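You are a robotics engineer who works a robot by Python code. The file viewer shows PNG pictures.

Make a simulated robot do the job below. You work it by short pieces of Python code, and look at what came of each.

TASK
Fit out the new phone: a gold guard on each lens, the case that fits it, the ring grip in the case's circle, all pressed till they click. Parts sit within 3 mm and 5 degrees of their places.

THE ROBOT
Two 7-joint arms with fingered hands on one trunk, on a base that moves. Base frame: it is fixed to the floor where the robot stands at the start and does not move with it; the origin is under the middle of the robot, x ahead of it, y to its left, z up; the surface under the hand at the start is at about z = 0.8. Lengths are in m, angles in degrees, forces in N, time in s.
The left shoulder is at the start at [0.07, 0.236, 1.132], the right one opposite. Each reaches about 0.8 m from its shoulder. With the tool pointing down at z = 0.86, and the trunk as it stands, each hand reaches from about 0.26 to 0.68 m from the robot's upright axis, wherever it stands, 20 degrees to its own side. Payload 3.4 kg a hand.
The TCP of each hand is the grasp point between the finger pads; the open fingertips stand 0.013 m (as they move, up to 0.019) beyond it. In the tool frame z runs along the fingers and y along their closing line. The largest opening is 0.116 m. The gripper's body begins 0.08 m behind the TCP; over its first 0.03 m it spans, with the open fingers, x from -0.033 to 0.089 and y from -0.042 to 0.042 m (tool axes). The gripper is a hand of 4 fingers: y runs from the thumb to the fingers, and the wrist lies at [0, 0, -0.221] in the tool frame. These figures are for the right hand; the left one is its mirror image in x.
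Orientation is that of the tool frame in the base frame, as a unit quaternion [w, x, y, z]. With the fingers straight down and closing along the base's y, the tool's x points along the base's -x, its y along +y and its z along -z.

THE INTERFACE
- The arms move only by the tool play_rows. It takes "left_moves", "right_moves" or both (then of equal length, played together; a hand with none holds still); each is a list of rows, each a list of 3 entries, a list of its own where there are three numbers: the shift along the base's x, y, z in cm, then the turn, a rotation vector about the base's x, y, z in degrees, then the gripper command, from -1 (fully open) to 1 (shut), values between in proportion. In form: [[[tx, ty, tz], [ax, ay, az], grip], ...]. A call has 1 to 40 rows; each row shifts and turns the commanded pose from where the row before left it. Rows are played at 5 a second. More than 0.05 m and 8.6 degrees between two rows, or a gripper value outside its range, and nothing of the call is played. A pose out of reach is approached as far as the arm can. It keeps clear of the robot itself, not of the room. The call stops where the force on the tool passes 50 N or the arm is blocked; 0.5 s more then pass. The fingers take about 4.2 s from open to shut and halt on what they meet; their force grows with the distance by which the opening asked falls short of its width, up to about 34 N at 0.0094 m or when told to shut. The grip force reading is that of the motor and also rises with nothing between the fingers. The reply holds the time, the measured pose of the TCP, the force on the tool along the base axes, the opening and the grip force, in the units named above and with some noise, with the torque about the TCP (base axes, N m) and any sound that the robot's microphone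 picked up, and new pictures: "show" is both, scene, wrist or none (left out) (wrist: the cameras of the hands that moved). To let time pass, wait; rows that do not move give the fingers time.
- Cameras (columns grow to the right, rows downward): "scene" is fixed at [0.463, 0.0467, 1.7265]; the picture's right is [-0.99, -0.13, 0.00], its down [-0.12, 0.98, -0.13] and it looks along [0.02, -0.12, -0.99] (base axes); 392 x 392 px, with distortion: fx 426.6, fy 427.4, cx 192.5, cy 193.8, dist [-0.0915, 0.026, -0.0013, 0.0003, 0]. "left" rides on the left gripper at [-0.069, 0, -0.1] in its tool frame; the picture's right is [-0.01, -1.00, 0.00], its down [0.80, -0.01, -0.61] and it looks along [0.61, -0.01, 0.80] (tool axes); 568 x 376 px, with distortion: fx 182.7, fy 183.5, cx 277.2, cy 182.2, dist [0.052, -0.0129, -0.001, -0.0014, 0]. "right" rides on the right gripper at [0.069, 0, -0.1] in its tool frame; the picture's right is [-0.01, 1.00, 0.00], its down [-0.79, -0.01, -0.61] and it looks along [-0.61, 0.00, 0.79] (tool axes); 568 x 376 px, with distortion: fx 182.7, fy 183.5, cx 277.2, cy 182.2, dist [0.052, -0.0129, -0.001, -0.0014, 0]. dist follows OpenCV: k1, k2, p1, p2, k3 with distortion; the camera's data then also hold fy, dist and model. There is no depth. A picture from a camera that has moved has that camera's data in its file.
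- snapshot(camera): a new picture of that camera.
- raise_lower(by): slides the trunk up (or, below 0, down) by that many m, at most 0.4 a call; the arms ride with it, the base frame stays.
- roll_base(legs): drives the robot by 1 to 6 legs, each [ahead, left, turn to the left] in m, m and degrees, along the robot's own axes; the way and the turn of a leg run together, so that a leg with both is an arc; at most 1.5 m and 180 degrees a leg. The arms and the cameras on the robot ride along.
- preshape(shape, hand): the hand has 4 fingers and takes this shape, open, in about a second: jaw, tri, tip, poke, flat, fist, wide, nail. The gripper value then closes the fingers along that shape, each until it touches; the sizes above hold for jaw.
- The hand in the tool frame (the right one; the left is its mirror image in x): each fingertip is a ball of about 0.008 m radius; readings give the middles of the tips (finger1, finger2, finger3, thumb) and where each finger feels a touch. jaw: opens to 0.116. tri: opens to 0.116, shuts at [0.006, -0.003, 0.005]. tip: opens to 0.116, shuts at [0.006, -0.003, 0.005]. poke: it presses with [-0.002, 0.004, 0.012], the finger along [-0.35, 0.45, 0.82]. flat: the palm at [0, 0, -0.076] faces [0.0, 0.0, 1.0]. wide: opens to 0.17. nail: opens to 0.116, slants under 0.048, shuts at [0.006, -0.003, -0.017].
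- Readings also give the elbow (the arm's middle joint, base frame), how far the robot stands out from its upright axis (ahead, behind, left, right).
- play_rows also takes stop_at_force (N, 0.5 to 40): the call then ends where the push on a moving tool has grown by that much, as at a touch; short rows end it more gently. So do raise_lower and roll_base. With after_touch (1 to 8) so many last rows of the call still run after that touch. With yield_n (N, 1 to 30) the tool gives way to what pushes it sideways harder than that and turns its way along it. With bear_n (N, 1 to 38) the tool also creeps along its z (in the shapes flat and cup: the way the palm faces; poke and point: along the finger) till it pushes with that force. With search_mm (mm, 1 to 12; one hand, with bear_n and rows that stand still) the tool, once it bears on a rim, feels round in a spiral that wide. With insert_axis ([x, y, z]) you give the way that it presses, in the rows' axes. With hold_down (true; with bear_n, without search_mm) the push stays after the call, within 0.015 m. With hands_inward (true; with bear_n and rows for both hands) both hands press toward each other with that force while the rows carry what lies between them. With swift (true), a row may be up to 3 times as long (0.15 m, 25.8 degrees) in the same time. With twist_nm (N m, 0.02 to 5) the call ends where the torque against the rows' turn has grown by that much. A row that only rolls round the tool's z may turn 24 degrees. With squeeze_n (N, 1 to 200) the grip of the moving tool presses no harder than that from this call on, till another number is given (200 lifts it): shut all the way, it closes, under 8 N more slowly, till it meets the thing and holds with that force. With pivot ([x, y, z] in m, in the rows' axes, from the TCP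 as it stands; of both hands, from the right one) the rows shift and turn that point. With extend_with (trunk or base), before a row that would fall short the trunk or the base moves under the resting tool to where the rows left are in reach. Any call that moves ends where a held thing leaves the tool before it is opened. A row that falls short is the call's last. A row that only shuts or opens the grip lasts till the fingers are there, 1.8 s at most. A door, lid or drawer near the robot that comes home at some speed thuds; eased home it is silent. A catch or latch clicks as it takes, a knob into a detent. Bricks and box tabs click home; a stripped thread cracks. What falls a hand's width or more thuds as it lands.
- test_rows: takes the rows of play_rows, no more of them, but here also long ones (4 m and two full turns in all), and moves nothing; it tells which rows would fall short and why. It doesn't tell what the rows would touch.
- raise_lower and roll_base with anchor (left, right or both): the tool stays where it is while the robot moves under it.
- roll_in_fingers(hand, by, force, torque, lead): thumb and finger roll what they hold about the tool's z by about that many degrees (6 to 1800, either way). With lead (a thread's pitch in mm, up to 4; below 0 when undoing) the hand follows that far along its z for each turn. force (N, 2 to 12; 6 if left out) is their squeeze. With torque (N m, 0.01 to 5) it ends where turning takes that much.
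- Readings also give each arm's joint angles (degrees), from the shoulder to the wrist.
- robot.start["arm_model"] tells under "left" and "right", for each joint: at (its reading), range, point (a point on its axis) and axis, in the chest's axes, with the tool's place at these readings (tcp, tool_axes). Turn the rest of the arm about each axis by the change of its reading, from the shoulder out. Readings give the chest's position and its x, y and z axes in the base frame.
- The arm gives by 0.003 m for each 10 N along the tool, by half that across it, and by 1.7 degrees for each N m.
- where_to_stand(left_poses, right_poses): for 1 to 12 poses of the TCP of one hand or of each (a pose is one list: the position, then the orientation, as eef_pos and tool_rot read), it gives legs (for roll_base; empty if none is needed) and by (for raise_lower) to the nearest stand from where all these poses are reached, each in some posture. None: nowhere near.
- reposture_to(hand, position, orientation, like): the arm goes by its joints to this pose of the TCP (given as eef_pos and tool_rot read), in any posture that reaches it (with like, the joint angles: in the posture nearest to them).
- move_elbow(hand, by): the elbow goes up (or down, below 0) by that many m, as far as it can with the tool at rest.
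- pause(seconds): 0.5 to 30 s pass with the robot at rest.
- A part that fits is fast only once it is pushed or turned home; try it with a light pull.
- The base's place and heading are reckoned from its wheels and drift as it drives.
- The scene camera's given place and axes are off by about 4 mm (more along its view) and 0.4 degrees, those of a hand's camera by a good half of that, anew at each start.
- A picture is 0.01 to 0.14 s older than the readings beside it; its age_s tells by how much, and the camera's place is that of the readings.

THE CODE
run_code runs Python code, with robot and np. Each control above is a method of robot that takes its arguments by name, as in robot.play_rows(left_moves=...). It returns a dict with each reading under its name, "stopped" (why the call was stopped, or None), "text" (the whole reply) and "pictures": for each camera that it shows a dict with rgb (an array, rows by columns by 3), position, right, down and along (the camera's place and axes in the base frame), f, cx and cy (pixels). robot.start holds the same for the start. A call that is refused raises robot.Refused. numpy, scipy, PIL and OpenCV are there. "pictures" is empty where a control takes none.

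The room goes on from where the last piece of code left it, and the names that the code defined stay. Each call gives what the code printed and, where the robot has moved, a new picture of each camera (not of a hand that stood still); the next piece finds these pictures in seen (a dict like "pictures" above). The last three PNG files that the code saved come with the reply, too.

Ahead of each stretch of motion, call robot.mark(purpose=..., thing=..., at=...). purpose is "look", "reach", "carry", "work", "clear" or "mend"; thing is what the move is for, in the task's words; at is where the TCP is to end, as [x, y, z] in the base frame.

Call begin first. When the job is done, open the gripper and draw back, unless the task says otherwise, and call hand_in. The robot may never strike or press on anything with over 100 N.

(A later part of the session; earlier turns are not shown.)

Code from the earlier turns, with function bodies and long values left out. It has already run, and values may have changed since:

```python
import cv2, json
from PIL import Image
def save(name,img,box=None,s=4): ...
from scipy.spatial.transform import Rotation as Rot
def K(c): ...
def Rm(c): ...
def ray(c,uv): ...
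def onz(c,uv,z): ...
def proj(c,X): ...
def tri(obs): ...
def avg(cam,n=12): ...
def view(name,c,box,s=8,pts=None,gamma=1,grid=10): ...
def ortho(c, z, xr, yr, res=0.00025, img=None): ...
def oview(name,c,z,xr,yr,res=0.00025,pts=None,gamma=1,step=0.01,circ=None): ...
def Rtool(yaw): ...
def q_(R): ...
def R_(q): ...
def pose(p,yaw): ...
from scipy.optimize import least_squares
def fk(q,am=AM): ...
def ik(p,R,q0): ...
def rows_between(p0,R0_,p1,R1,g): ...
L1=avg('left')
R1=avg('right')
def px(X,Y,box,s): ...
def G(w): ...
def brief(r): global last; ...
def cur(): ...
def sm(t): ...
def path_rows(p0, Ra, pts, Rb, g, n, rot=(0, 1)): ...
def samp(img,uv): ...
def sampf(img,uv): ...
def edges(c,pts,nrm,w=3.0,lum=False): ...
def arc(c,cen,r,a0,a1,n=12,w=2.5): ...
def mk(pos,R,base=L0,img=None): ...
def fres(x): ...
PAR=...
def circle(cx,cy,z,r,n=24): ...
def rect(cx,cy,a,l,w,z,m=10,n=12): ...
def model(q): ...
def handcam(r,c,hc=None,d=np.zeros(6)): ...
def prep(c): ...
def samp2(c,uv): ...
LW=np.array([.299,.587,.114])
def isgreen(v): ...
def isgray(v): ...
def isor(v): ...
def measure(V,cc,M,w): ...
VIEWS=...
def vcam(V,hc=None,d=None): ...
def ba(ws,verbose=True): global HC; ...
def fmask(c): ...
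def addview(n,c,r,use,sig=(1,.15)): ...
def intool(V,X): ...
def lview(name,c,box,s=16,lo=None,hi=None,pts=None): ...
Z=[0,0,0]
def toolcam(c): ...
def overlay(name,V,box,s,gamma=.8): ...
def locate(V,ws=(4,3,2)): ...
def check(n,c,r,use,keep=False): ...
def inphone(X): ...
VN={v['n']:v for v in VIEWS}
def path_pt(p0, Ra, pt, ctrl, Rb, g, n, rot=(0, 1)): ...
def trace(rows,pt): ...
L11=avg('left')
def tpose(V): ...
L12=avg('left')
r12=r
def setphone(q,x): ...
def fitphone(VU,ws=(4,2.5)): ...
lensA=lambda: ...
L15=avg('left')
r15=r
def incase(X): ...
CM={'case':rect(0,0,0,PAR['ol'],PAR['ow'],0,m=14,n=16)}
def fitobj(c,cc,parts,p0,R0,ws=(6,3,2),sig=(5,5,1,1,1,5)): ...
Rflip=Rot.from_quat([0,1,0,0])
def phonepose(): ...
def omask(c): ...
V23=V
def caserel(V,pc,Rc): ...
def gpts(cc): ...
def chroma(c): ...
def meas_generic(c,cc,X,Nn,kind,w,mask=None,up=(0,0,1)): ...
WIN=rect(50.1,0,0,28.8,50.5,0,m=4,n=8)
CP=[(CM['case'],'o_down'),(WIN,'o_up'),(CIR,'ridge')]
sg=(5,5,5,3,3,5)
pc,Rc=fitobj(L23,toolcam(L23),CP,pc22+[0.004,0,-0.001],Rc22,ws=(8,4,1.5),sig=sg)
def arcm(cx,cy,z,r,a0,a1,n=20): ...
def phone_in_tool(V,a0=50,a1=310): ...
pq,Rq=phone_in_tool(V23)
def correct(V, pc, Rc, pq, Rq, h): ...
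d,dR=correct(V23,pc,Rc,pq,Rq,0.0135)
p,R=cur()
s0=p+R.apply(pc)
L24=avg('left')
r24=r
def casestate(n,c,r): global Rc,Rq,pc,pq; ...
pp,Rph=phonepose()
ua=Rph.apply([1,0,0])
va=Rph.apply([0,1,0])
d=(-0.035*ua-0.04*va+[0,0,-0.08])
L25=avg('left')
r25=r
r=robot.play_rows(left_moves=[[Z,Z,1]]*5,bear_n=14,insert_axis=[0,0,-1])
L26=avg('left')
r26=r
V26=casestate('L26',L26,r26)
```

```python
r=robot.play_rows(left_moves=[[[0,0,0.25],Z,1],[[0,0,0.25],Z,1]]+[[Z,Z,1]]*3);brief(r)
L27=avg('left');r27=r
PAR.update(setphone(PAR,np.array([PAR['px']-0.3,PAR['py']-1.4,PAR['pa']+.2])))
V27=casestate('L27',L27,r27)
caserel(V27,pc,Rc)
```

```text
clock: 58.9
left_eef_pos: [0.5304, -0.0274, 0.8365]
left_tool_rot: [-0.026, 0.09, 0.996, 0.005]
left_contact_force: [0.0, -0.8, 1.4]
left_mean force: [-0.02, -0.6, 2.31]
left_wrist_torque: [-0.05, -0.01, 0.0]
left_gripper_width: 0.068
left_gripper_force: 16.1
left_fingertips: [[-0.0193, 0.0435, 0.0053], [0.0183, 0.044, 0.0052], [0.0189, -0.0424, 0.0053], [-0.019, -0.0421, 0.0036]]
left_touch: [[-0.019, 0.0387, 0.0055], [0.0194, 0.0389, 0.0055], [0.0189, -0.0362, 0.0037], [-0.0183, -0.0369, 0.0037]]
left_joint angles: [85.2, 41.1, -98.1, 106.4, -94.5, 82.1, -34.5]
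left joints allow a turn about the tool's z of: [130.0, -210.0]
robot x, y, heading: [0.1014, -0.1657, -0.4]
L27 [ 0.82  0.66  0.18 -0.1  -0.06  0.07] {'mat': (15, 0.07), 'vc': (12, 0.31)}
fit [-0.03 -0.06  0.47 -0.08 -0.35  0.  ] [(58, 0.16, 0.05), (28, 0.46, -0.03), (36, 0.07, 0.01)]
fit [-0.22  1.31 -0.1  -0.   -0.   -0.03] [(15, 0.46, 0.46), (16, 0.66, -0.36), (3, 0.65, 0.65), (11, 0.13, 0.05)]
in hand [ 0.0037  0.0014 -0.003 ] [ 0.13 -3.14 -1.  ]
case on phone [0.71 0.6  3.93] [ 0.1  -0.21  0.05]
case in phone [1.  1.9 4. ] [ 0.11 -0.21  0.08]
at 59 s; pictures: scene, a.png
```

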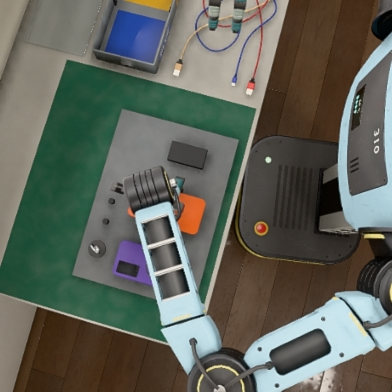

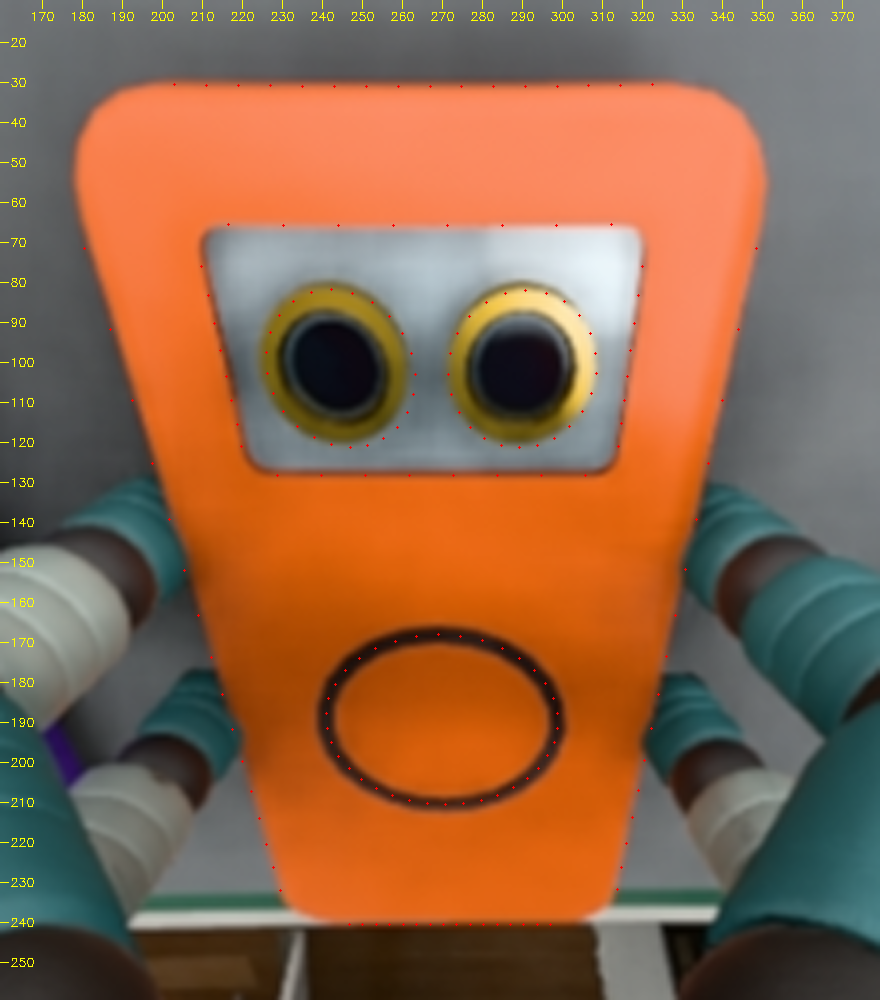

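```python
r=robot.play_rows(left_moves=[[[0,0,0.2],Z,1],[[0,0,0.2],Z,1]]+[[Z,Z,1]]*3);brief(r)
L28=avg('left');r28=r
V28=check('L28',L28,r28,['mat','vc']);caserel(V28,pc,Rc)
Image.fromarray(cv2.resize(np.vstack([L27['rgb'][55:140,195:335],L28['rgb'][55:140,195:335]]),None,fx=7,fy=7,interpolation=cv2.INTER_CUBIC)).save('a.png')
def ecc(A,B,box):
    x0,y0,x1,y1=box;a=(A['f32']@LW)[y0:y1,x0:x1].astype(np.float32);b=(B['f32']@LW)[y0:y1,x0:x1].astype(np.float32)
    return cv2.findTransformECC(a,b,np.eye(2,3,dtype=np.float32),cv2.MOTION_AFFINE)
print(ecc(L27,L28,(222,76,312,123)),ecc(L27,L28,(232,160,308,218)))
```

```text
clock: 60.0
left_eef_pos: [0.5308, -0.0274, 0.8387]
left_tool_rot: [-0.026, 0.091, 0.996, 0.006]
left_contact_force: [0.0, -0.4, -2.3]
left_mean force: [-0.17, -0.06, -1.97]
left_wrist_torque: [0.02, -0.01, -0.03]
left_gripper_width: 0.068
left_gripper_force: 15.5
left_fingertips: [[-0.0193, 0.0435, 0.0053], [0.0183, 0.044, 0.0052], [0.0189, -0.0424, 0.0053], [-0.019, -0.0421, 0.0036]]
left_touch: [[-0.0191, 0.0386, 0.0046], [0.0196, 0.0392, 0.0045], [0.0192, -0.0368, 0.0042], [-0.0193, -0.0367, 0.0039]]
left_joint angles: [85.4, 41.1, -97.9, 106.6, -94.3, 82.5, -34.3]
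left joints allow a turn about the tool's z of: [130.0, -210.0]
robot x, y, heading: [0.1014, -0.1657, -0.4]
L28 [ 0.37  0.99  0.15 -0.16 -0.02  0.12] {'mat': (15, 0.07), 'vc': (15, 0.32)}
case in phone [0.9 2.2 6.2] [ 0.15 -0.17  0.02]
(0.9951871485227719, array([[ 9.9322814e-01, -4.7287489e-03,  5.0014353e-01],
       [ 9.4529061e-04,  1.0015782e+00, -2.4577884e-01]], dtype=float32)) (0.9774727552814044, array([[ 0.99968654, -0.01862083,  0.5634597 ],
       [ 0.00734945,  1.0024492 , -0.53201294]], dtype=float32))
at 60 s; pictures: scene, a.png
```

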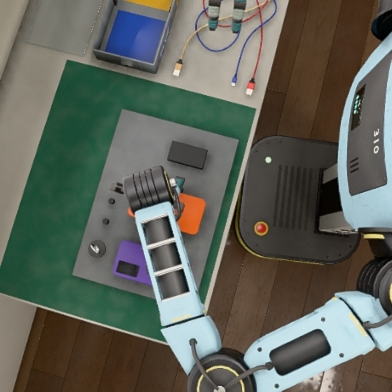

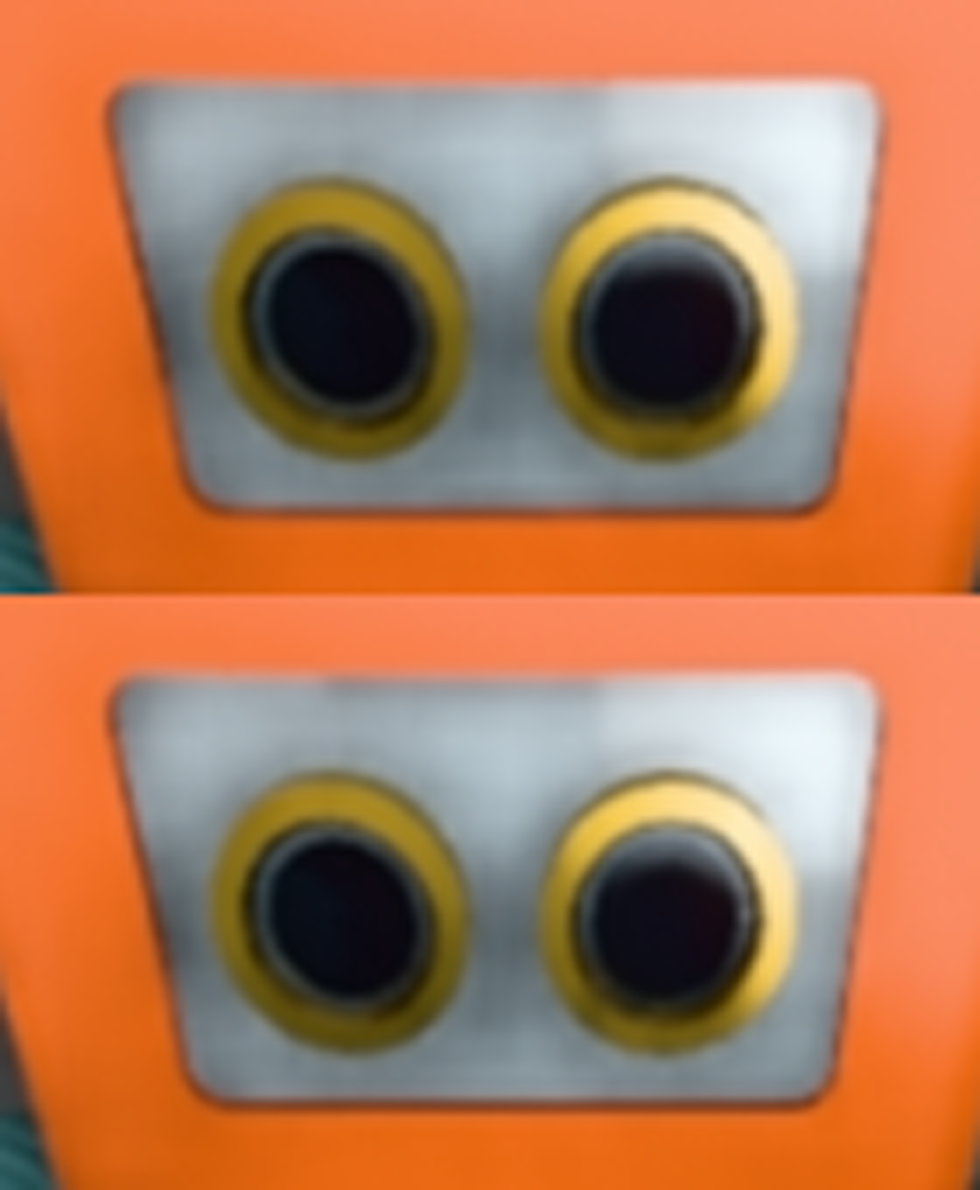

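```python
r=robot.play_rows(left_moves=[[[0,0,-0.2],Z,1],[[0,0,-0.15],Z,1]]);brief(r)
robot.mark(purpose="clear",thing="orange case",at=[0.531,-0.0275,0.86])
r=robot.play_rows(left_moves=[[Z,Z,G(0.094)],[[0,0,0.8],Z,G(0.094)],[[0,0,1.6],Z,G(0.094)]]);brief(r)
L29=avg('left');r29=r
V29=check('L29',L29,r29,['mat','vc'])
V12=check('L12',L12,r12,['mat','g1']);V15=check('L15',L15,r15,['mat','vc']);V11=[v for v in VIEWS if v['n']=='L11'][0]
view('a.png',L11,(420,75,525,150),10,grid=5,gamma=.8)
view('b.png',L15,(330,0,405,65),12,grid=5,gamma=.8)
view('c.png',R1,(435,160,475,192),24,grid=5,gamma=.8)
```

```text
clock: 60.7
left_eef_pos: [0.5306, -0.0265, 0.8378]
left_tool_rot: [-0.026, 0.091, 0.996, 0.006]
left_contact_force: [-0.9, -1.1, -0.6]
left_wrist_torque: [-0.01, -0.02, 0.03]
left_gripper_width: 0.068
left_gripper_force: 15.8
left_fingertips: [[-0.0193, 0.0435, 0.0053], [0.0183, 0.044, 0.0052], [0.0189, -0.0424, 0.0053], [-0.019, -0.0421, 0.0036]]
left_touch: [[-0.0187, 0.0385, 0.005], [0.0194, 0.0389, 0.0059], [0.0185, -0.0376, 0.0045], [-0.0193, -0.0367, 0.0045]]
left_joint angles: [85.2, 41.2, -98.0, 106.5, -94.5, 82.3, -34.5]
left joints allow a turn about the tool's z of: [130.0, -210.0]
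robot x, y, heading: [0.1014, -0.1657, -0.4]
clock: 62.6
left_eef_pos: [0.532, -0.0264, 0.8612]
left_tool_rot: [-0.027, 0.091, 0.995, 0.007]
left_contact_force: [-0.3, 0.1, -0.6]
left_wrist_torque: [-0.01, 0.01, -0.01]
left_gripper_width: 0.0936
left_gripper_force: 0.1
left_fingertips: [[-0.0191, 0.055, 0.0051], [0.0184, 0.0552, 0.0052], [0.0188, -0.0552, 0.0049], [-0.0189, -0.0553, 0.004]]
left_joint angles: [87.2, 41.7, -96.2, 107.4, -92.2, 84.9, -34.4]
left joints allow a turn about the tool's z of: [130.0, -200.0]
robot x, y, heading: [0.1014, -0.1657, -0.4]
L29 [-2.08 -0.27 -1.13 -0.2  -0.15  0.2 ] {'mat': (25, 0.04), 'vc': (14, 0.39)}
L12 [ 0.64 -0.16 -0.38  0.13  0.16  0.09] {'mat': (14, 0.08), 'g1': (16, 0.13)}
L15 [ 0.72  1.66 -0.44 -0.06 -0.34  0.02] {'mat': (17, 0.09), 'vc': (13, 0.36)}
at 63 s; pictures: scene, left, a.png, b.png, c.png
```

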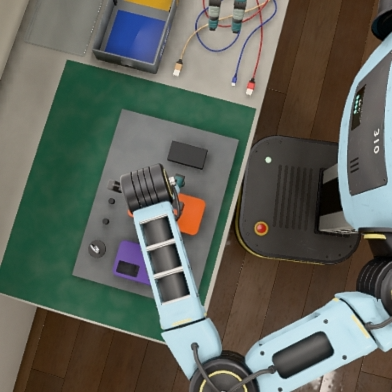

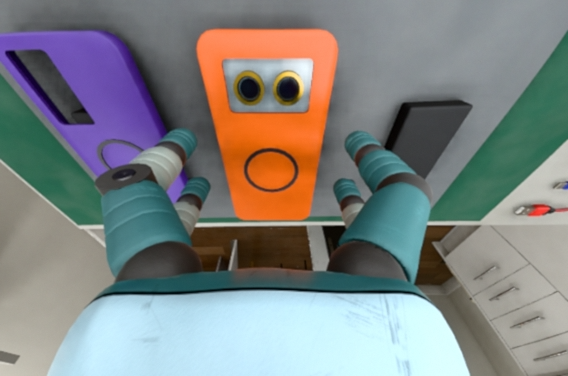

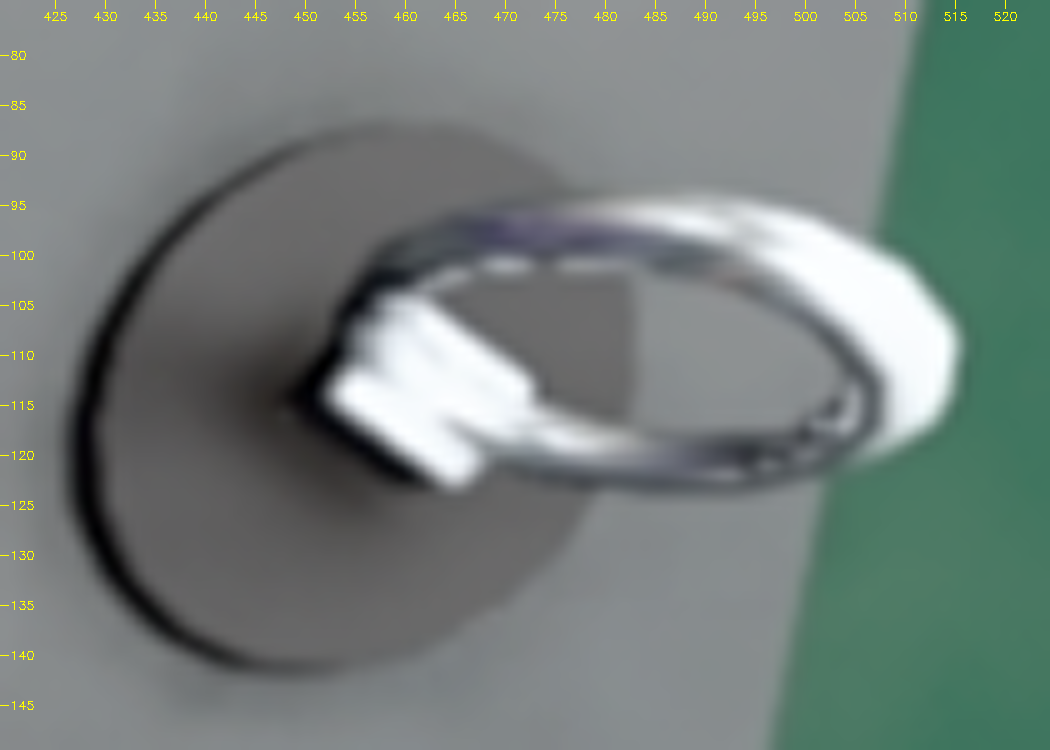

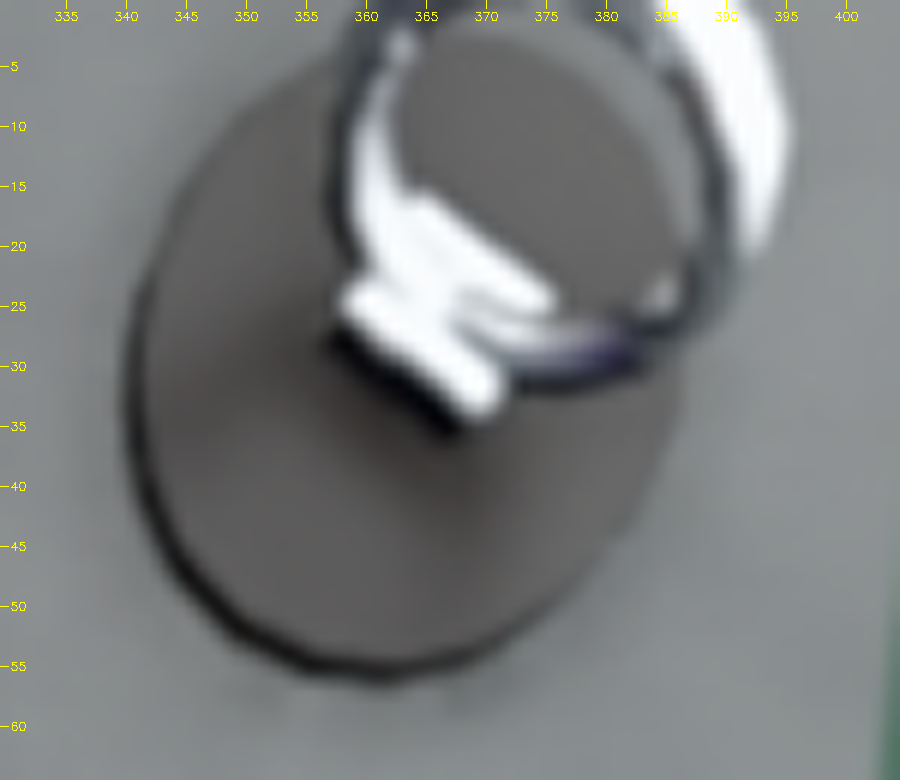

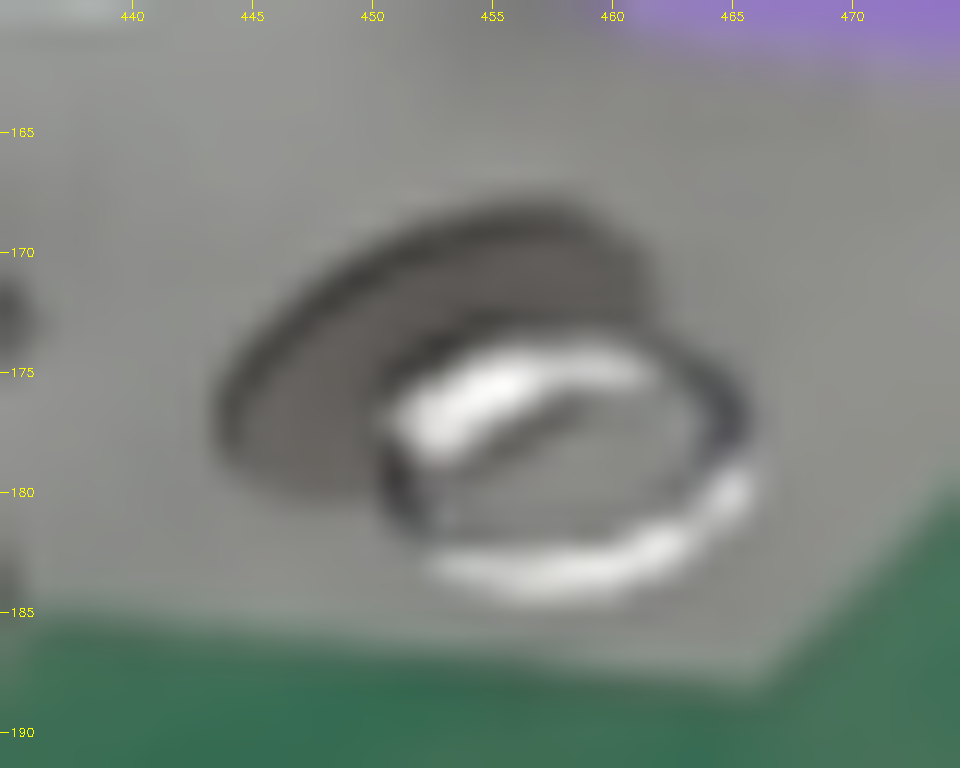

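```python
V15=check('L15',L15,r15,['mat'])
obs=[(vcam(V11),[(461,99.5),(470,97.5),(480,97.5),(490,97.5),(500,100.5),(508,106),(510.5,113),(505,119),(495,121),(485,121),(475,119)]),
(vcam(V15),[(361,3),(359.5,12),(360.5,20),(370,28),(377,29.3),(385,27),(390,21),(391,12),(387,2)]),
(vcam(VN['R1']),[(451.3,180),(454,183),(458,183.5),(462,182.3),(465,179),(464,175.5),(460,174.3)])]
def ringpts(x,n=720):
    a=np.arange(n)*2*np.pi/n;return (Rot.from_euler('xz',[x[5],x[4]],degrees=True).apply(np.c_[np.cos(a),0*a,np.sin(a)]*x[3])+x[:3])/1000
def f(x): return np.concatenate([np.linalg.norm(proj(c,ringpts(x))[None]-np.array(p)[:,None],axis=2).min(1) for c,p in obs])
s=least_squares(f,[667,80,826,13,-35,0],diff_step=1e-4,x_scale=1);RG=s.x;print(RG.round(2),s.fun.round(2))
for h in (2,2.5,3):
    E=onz(vcam(V11),[(457,86.7),(470,89),(483,108),(478,125),(465,138),(450,141),(437,135),(429.5,120),(433,103),(443,92)],(PAR['mz']+h)/1000)*1000
    s=least_squares(lambda x:np.linalg.norm(E[:,:2]-x[:2],axis=1)-x[2],[667,80,18]);print(h,s.x.round(2),np.linalg.norm(onz(vcam(V11),(426.3,120),PAR['mz']/1000)[:2]*1000-s.x[:2]))
view('a.png',L1,(215,50,255,92),20,pts=proj(vcam(VN['L1']),ringpts(RG,40)),grid=5)
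view('b.png',L12,(440,70,565,150),8,pts=proj(vcam(V12),ringpts(RG,40)),grid=5)
pcw,Rcw=fitobj(L29,vcam(V29),CP,phonepose()[0]+[0,0.002,0.003],phonepose()[1],ws=(8,4,1.5),sig=sg);print(pcw,Rcw.as_rotvec(degrees=True))
print(tri([(vcam(V11),(452.5,201.5)),(vcam(V15),(358.5,107.5))]))
```

```text
L15 [ 1.09 -1.1  -0.66 -0.04 -0.05  0.01] {'mat': (18, 0.02)}
[666.97  79.49 825.12  12.89 -40.87  -0.86] [0.4  0.21 0.69 0.58 0.83 0.88 1.   0.62 0.47 0.94 1.64 1.02 0.61 1.09
 0.77 0.72 0.72 0.02 1.5  2.33 0.71 0.03 0.28 0.33 0.18 0.29 0.09]
2 [667.4   80.18  18.76] 19.16344840049626
2.5 [666.93  80.15  18.69] 18.697809418521967
3 [666.47  80.11  18.63] 18.232182664532605
fit [-0.03  0.07  0.63 -0.56 -0.11  0.08] [(47, 0.15, 0.04), (28, 0.59, -0.19), (36, 0.08, 0.03)]
[ 0.52667635 -0.02434419  0.83951458] [-0.54857946 -0.15842753 -9.26195398]
(array([0.65614517, 0.01775279, 0.81824061]), [array([-1.88,  0.89]), array([ 1.25, -1.2 ])])
at 63 s; pictures: a.png, b.png
```

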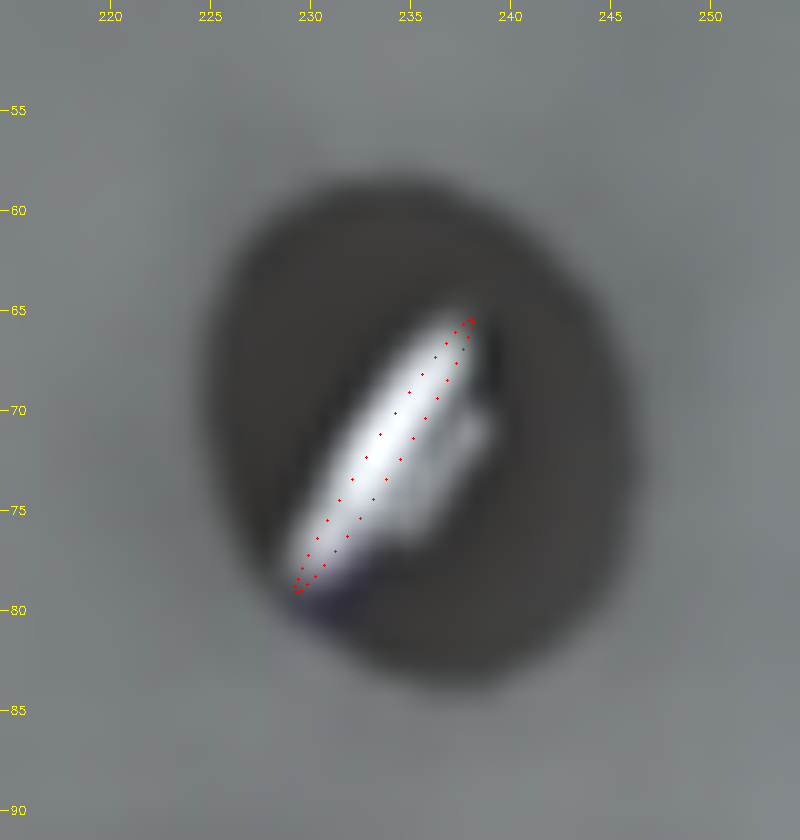

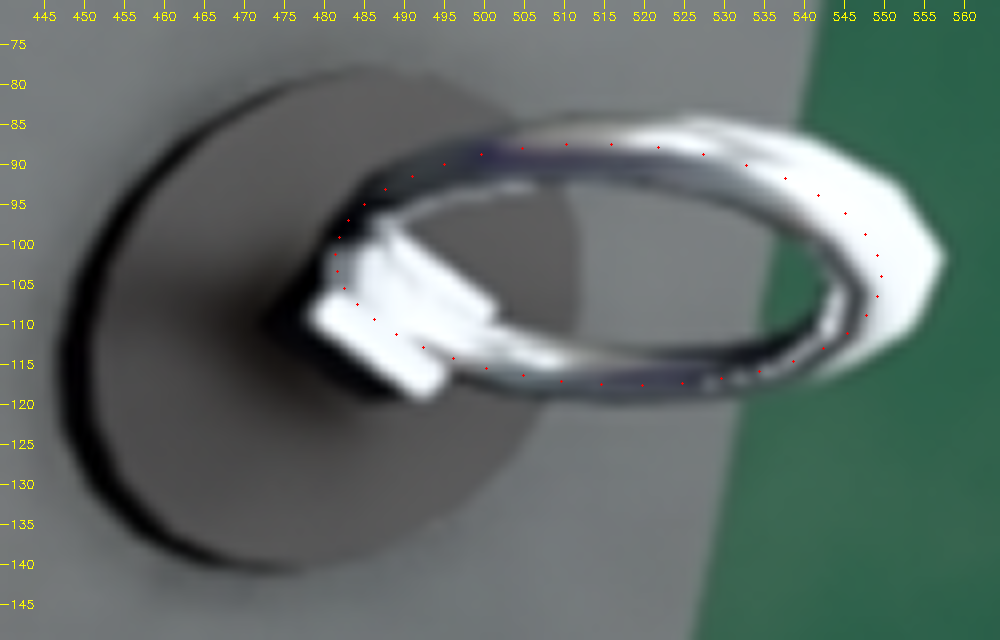

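```python
PJ=np.array([0.019,0,0.005])
ringc=np.array([0.667,0.080,0.8255])
Rr=Rtool(49.5)
e=ringc+[0,0,0.028]
robot.mark(purpose="reach",thing="ring grip",at=(ringc-Rr.apply(PJ)).tolist())
p,R=cur();s0=p+R.apply(PJ);gr=G(0.044)
rows=path_pt(p,R,PJ,[s0+[0.02,0.015,0.04],e+[0,0,0.05],e],Rr,(G(0.094),gr),14,rot=(0,.85))
print(robot.test_rows(left_moves=rows)['text'])
r=robot.play_rows(left_moves=rows,squeeze_n=10);brief(r)
L30=avg('left');r30=r
V30=check('L30',L30,r30,['mat'])
view('a.png',L30,(205,110,335,220),8,pts=np.r_[proj(vcam(V30),ringpts(RG,40)),proj(vcam(V30),circle(667,80.1,PAR['mz']+2.5,18.7)[0])],grid=5,gamma=.7)
```

```text
every row is in reach
left fingertips at the last pose, as now bent (base frame): [[0.649, 0.143, 0.852], [0.624, 0.114, 0.852], [0.708, 0.043, 0.853], [0.733, 0.072, 0.854]]
clock: 65.9
left_eef_pos: [0.6803, 0.0951, 0.8574]
left_tool_rot: [0.003, -0.418, 0.909, -0.001]
left_contact_force: [0.0, -0.4, 0.2]
left_wrist_torque: [0.0, 0.02, 0.02]
left_gripper_width: 0.044
left_gripper_force: 0.1
left_fingertips: [[-0.0187, 0.0304, 0.0037], [0.0194, 0.0289, 0.004], [0.0191, -0.0293, 0.0041], [-0.0186, -0.029, 0.0035]]
left_joint angles: [85.5, 38.9, -93.1, 69.0, -91.4, 82.8, -10.2]
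left joints allow a turn about the tool's z of: [160.0, -180.0]
robot x, y, heading: [0.1014, -0.1657, -0.4]
L30 [-1.53 -0.06  1.18  0.01  0.01  0.06] {'mat': (26, 0.11)}
at 66 s; pictures: scene, left, a.png
```

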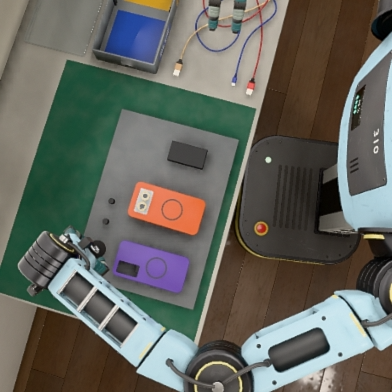

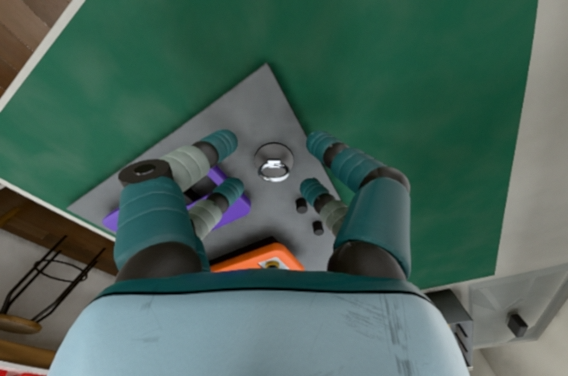

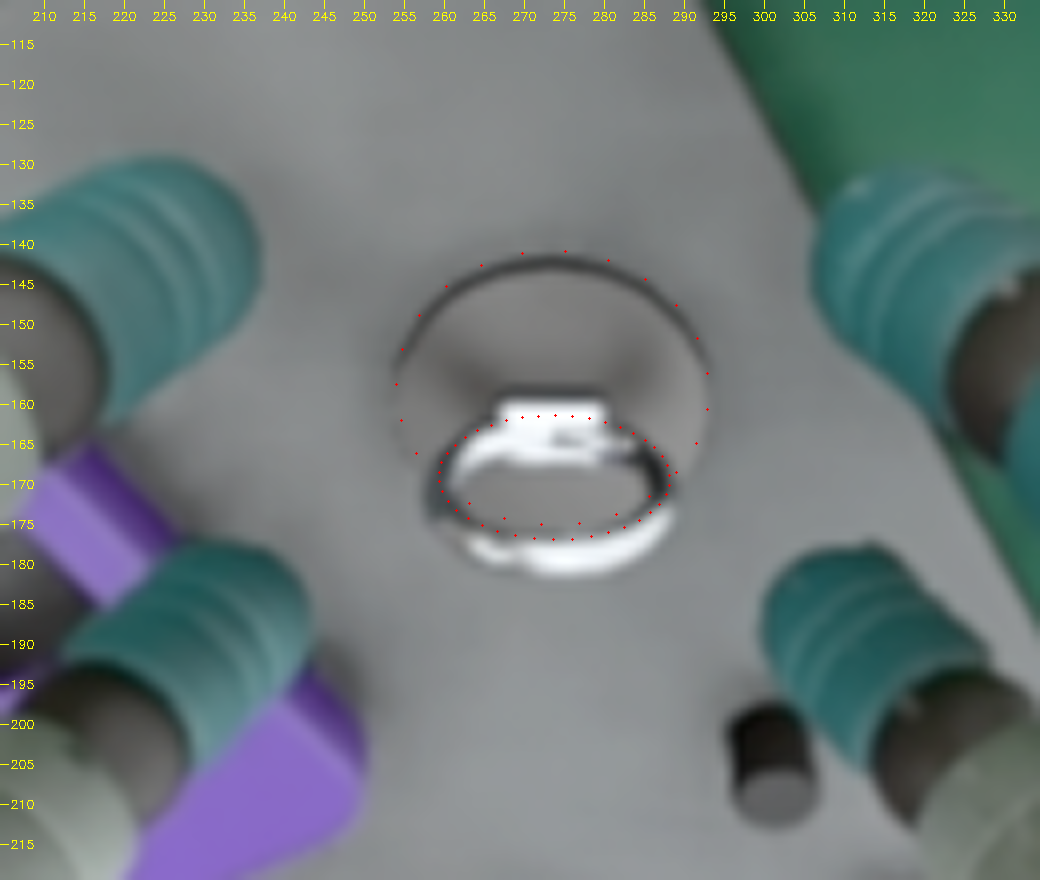

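```python
overlay('a.png',V30,(50,50,360,280),4)
S7=avg('scene');R6=avg('right')
VS=dict(VN['S0']);VS['c']=S7;VS['d']=VS['d'].copy();VS['use']=['mat','vc'];VS['sig']=(.1,5);locate(VS)
pcs,Rcs_=fitobj(S7,vcam(VS),[(CM['case'],'o_down'),(WIN,'o_up')],pcw,Rcw,ws=(3,1.2),sig=(5,5,.2,.1,.1,2));print(pcs,Rcs_.as_rotvec(degrees=True))
view('b.png',S7,(115,170,220,245),10,pts=np.concatenate([proj(vcam(VS),pcs+Rcs_.apply(P_[0][0])) for P_ in CP]))
# disc outline (lower rim on the near side, upper rim on the far side)
def disc_fit(c,cc,p0,R0=Rot.identity(),sig=(5,5,.01,.01,.01,.01),span=170,rad=18.7):
    v=R0.inv().apply(cc['position']-p0);a=np.degrees(np.arctan2(v[1],v[0]))
    parts=[(arcm(0,0,0,rad,a-75,a+75,24),'up'),(arcm(0,0,2.5,rad,a+90,a+span,12),'up'),(arcm(0,0,2.5,rad,a-span,a-90,12),'up')]
    return fitobj(c,cc,parts,p0,R0,ws=(4,1.5),sig=sig)
d0=np.array([0.667,0.080,PAR['mz']/1000])
for V_ in (VN['S0'],VN['L1'],V11,V12,V15,V30):
    print(V_['n'],disc_fit(V_['c'],vcam(V_),d0)[0].round(4))
VR=dict(VN['R1']);VR['c']=dict(R6,position=R1['position'],right=R1['right'],down=R1['down'],along=R1['along']);VR['d']=VR['d'].copy();VR['use']=['mat','vc'];locate(VR)
p,R=tpose(V30)
view('c.png',R6,(400,130,520,230),9,pts=np.r_[proj(vcam(VR),p+R.apply(r30['left_fingertips'])),proj(vcam(VR),ringpts(RG,40))])
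```

```text
S0 [-2.53  0.23 -1.02  0.3  -0.11 -0.09] {'mat': (67, 0.1), 'vc': (24, 0.0)}
fit [ 0.38  0.4  -0.   -0.    0.   -0.16] [(64, 0.08, -0.03), (32, 0.19, -0.11)]
[ 0.52705688 -0.02394503  0.83951279] [-0.55054347 -0.15570728 -9.41715339]
fit [-0.93 -0.33  0.    0.   -0.    0.  ] [(24, 0.24, -0.24), (12, 0.39, -0.38), (12, 0.29, -0.29)]
S0 [0.6661 0.0797 0.8066]
fit [-0.88 -0.68  0.    0.    0.    0.  ] [(24, 0.09, -0.04), (12, 0.11, -0.11), (12, 0.11, -0.01)]
L1 [0.6661 0.0793 0.8066]
fit [-0.09 -0.22  0.    0.   -0.   -0.  ] [(24, 0.12, -0.1), (11, 0.32, -0.23), (9, 0.28, -0.28)]
L11 [0.6669 0.0798 0.8066]
fit [-0.03 -0.44  0.    0.   -0.   -0.  ] [(24, 0.12, -0.11), (9, 0.23, -0.22), (11, 0.34, -0.34)]
L12 [0.667  0.0796 0.8066]
fit [-0.63 -1.73  0.    0.   -0.    0.  ] [(24, 0.21, -0.21), (12, 0.34, -0.34), (8, 0.5, -0.5)]
L15 [0.6664 0.0783 0.8066]
fit [-1.14 -1.    0.   -0.    0.   -0.  ] [(23, 0.18, -0.18), (4, 1.25, -1.25), (7, 1.25, -1.25)]
L30 [0.6659 0.079  0.8066]
R1 [-1.76  0.61  5.16  0.1  -0.05  0.03] {'mat': (50, 0.09), 'vc': (24, 0.05)}
at 66 s; pictures: a.png, b.png, c.png
```

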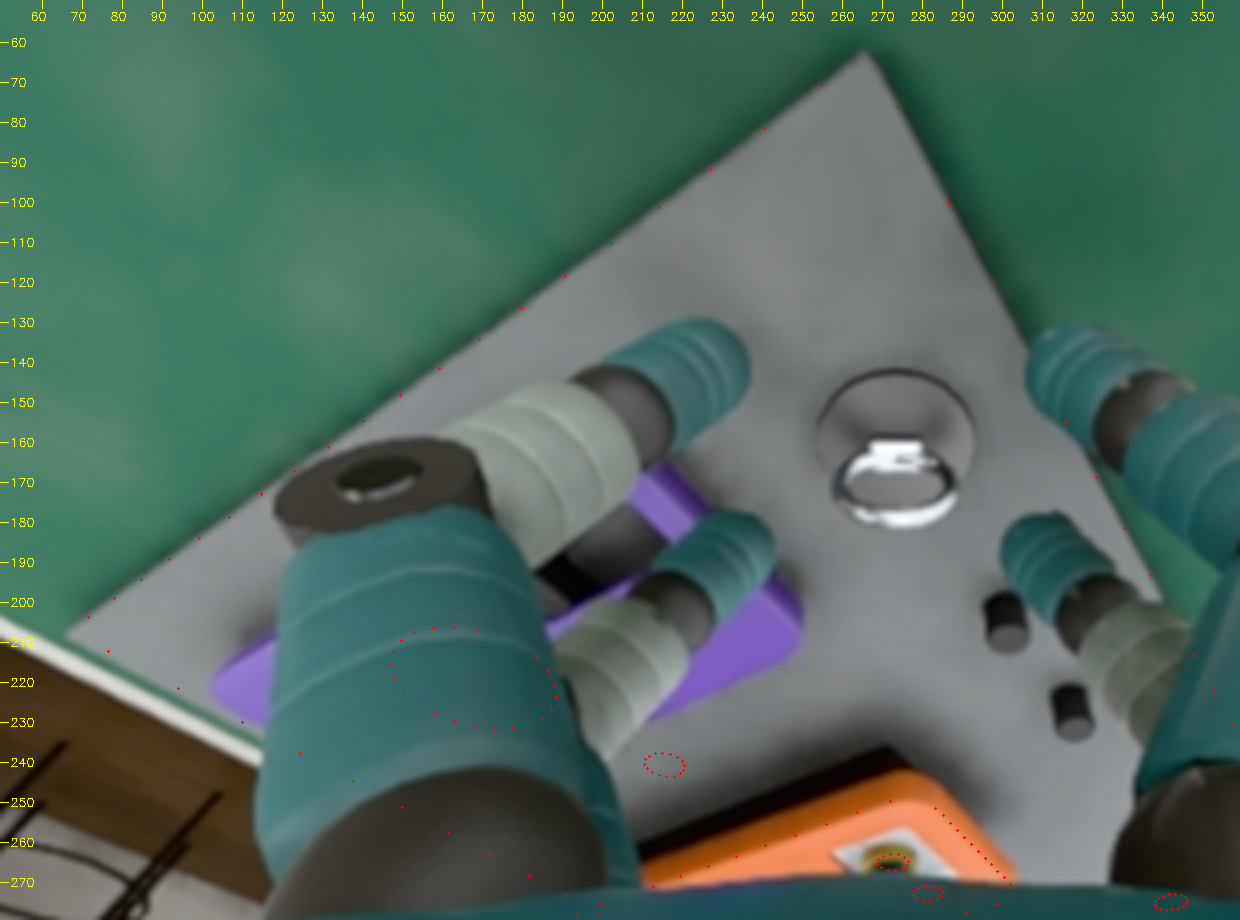

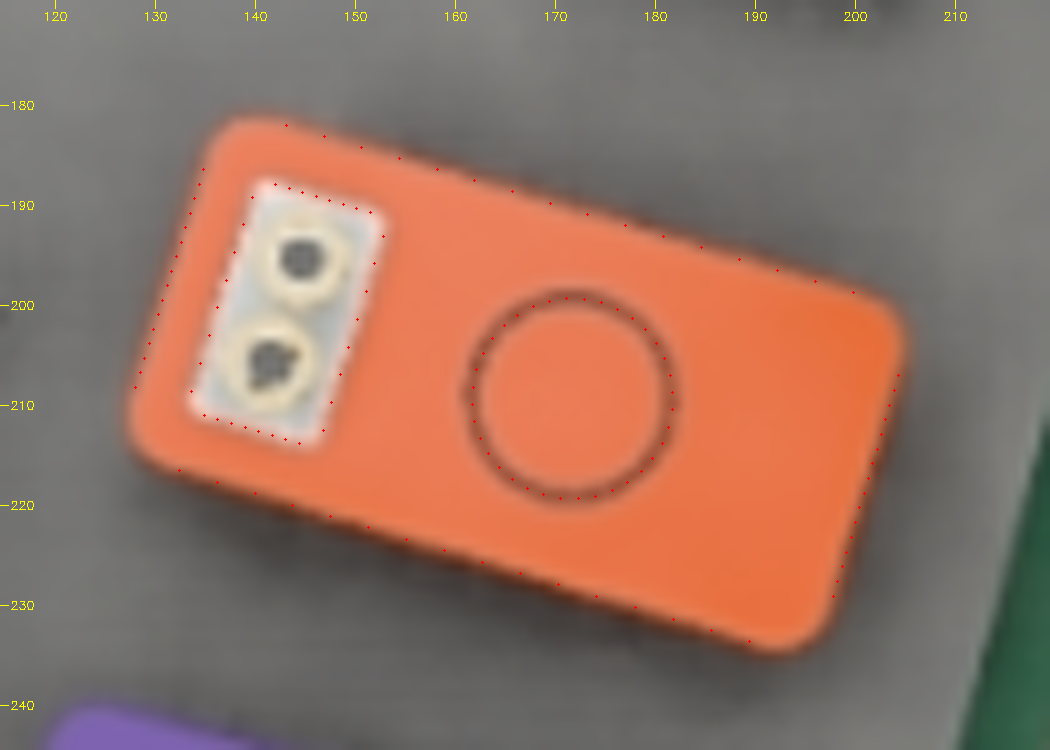

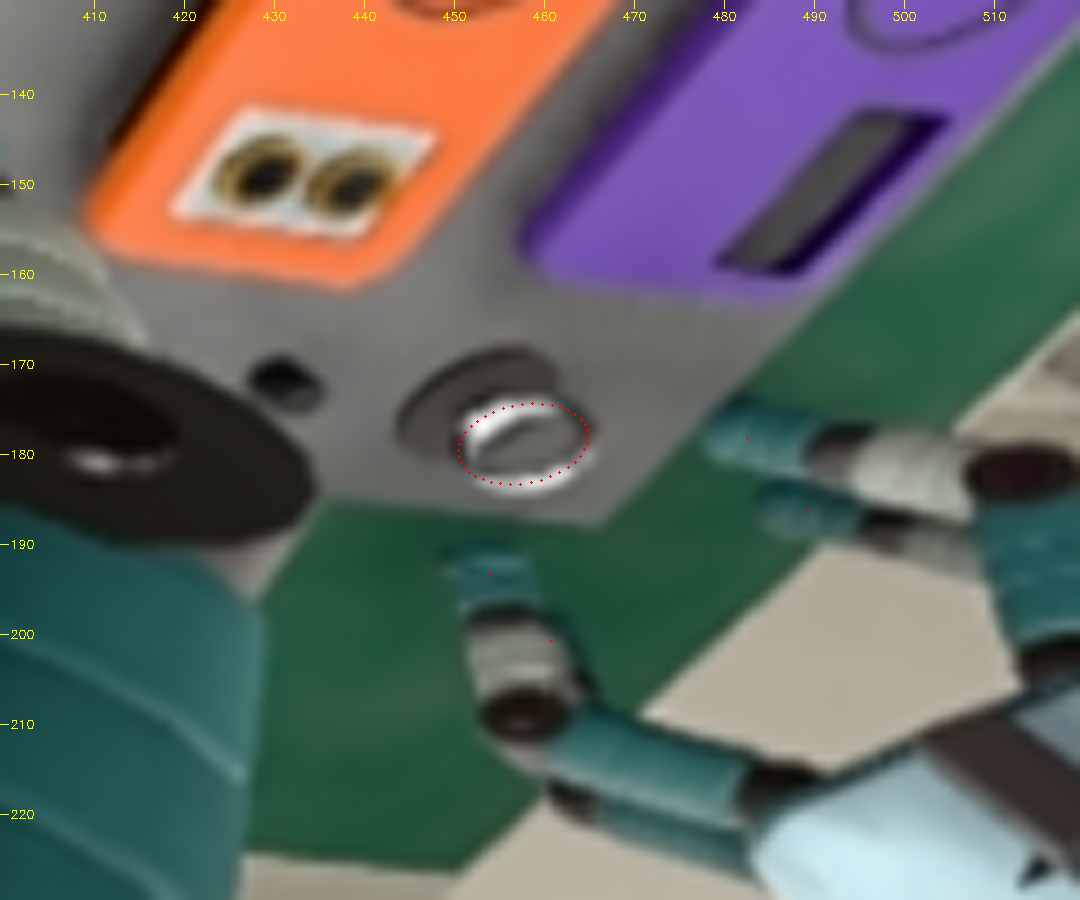

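```python
RG[:3]=[665.9,79.1,826.1];RG[5]=0
PJ=np.array([0.0191,0,0.0042])
pt,Rt_=tpose(V30);d=np.array([0.6659,0.0791,0.8266])-(pt+Rt_.apply(PJ));print(d)
p,R=cur();s0=p+R.apply(PJ)
r=robot.play_rows(left_moves=path_pt(p,R,PJ,[s0+d*[1,1,.4],s0+d],Rr,gr,5),stop_at_force=4);brief(r)
L31=avg('left');r31=r
V31=check('L31',L31,r31,['mat'])
pd,_=disc_fit(L31,vcam(V31),np.array([0.6659,0.0791,PAR['mz']/1000]),rad=18.4,span=110);print(pd,intool(V31,pd),intool(V31,pd+[0,0,0.0195]))
p,R=tpose(V31)
view('a.png',L31,(215,135,325,215),10,pts=np.r_[proj(vcam(V31),ringpts(RG,40)),proj(vcam(V31),circle(RG[0],RG[1],PAR['mz']+2.5,18.4)[0]),proj(toolcam(L31),r['left_fingertips'])],grid=5,gamma=.7)
```

```text
[-0.0004747  -0.00143272 -0.0276872 ]
clock: 67.9
left_eef_pos: [0.6775, 0.093, 0.8303]
left_tool_rot: [-0.003, -0.418, 0.908, 0.001]
left_contact_force: [-0.2, 0.1, 0.2]
left_wrist_torque: [0.01, 0.01, -0.01]
left_gripper_width: 0.0443
left_gripper_force: 0.0
left_fingertips: [[-0.0187, 0.0304, 0.0037], [0.0194, 0.0289, 0.004], [0.0186, -0.0303, 0.0045], [-0.0186, -0.029, 0.0035]]
left_joint angles: [82.8, 37.3, -93.7, 66.5, -91.9, 80.5, -10.9]
left joints allow a turn about the tool's z of: [160.0, -180.0]
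robot x, y, heading: [0.1014, -0.1657, -0.4]
L31 [ 0.8  -0.06  0.96  0.01 -0.01 -0.04] {'mat': (26, 0.1)}
fit [-1.55  0.34  0.    0.    0.   -0.  ] [(17, 0.48, 0.1), (12, 0.2, -0.2)]
[0.66435007 0.07943513 0.80660802] [0.01922105 0.00169918 0.02474032] [0.01930704 0.00178307 0.00524069]
at 68 s; pictures: scene, left, a.png
```

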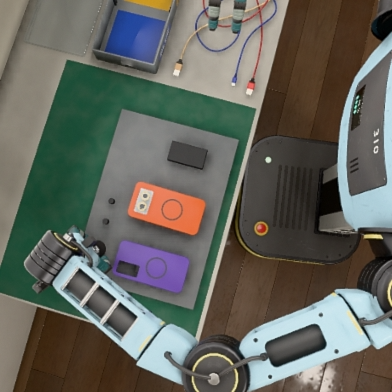

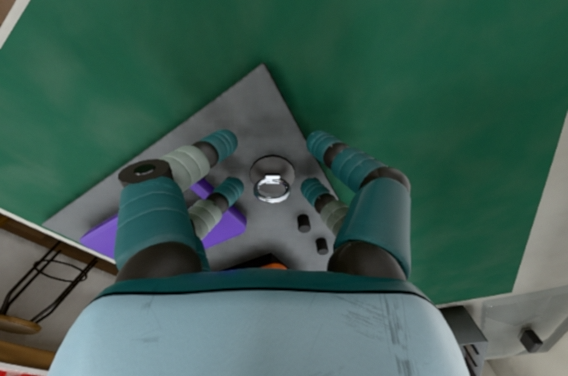

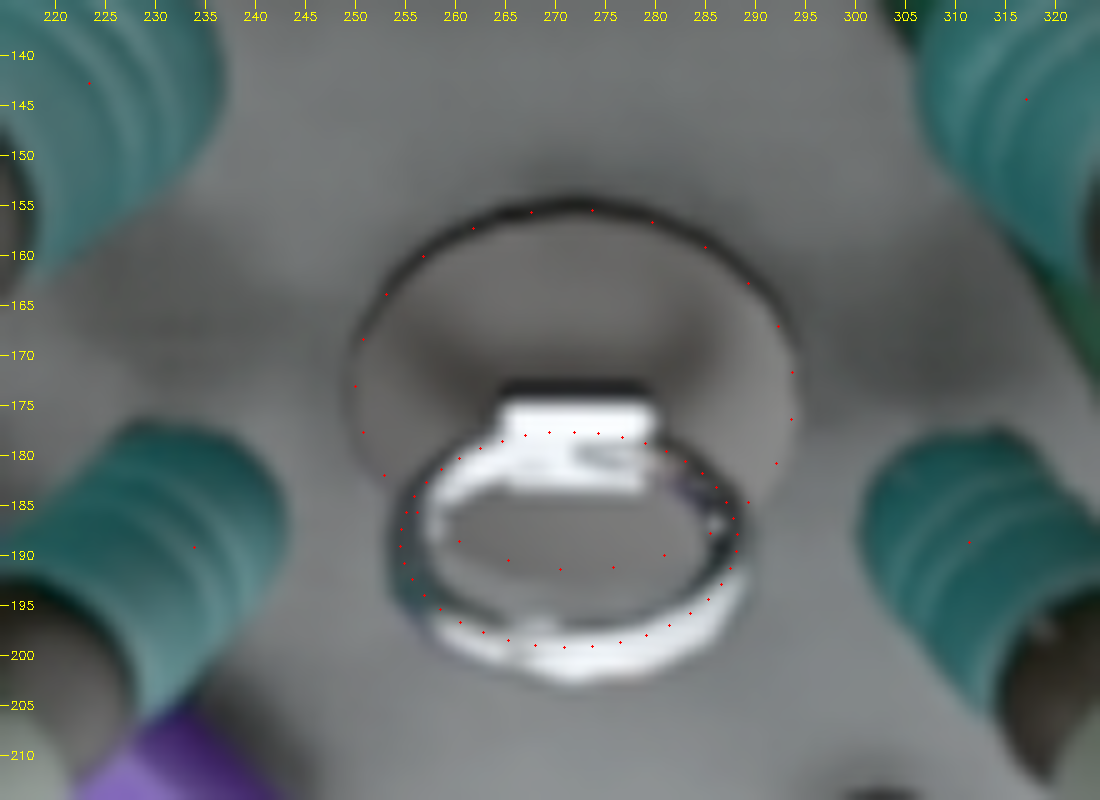

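```python
gh=G(0.016)
r=robot.play_rows(left_moves=[[Z,Z,gh]]*2,squeeze_n=9);brief(r)
L32=avg('left');r32=r
view('a.png',L32,(215,135,325,215),10,pts=proj(toolcam(L32),r['left_fingertips']),grid=5,gamma=.7)
```

```text
clock: 73.2
left_eef_pos: [0.6775, 0.093, 0.8303]
left_tool_rot: [-0.003, -0.418, 0.908, 0.001]
left_contact_force: [0.2, -0.7, -0.7]
left_mean force: [0.02, 0.08, -0.22]
left_wrist_torque: [0.02, 0.0, 0.02]
left_gripper_width: 0.0216
left_gripper_force: 8.8
left_fingertips: [[-0.0192, 0.0067, 0.0005], [0.0188, 0.0186, 0.0039], [0.0196, -0.0201, 0.0044], [-0.0197, -0.0109, 0.0013]]
left_touch: [-, [0.0178, 0.0138, 0.0019], [0.0178, -0.0142, 0.0023], -]
left_joint angles: [82.8, 37.3, -93.7, 66.5, -91.9, 80.4, -10.9]
left joints allow a turn about the tool's z of: [160.0, -180.0]
robot x, y, heading: [0.1014, -0.1657, -0.4]
at 73 s; pictures: scene, left, a.png
```

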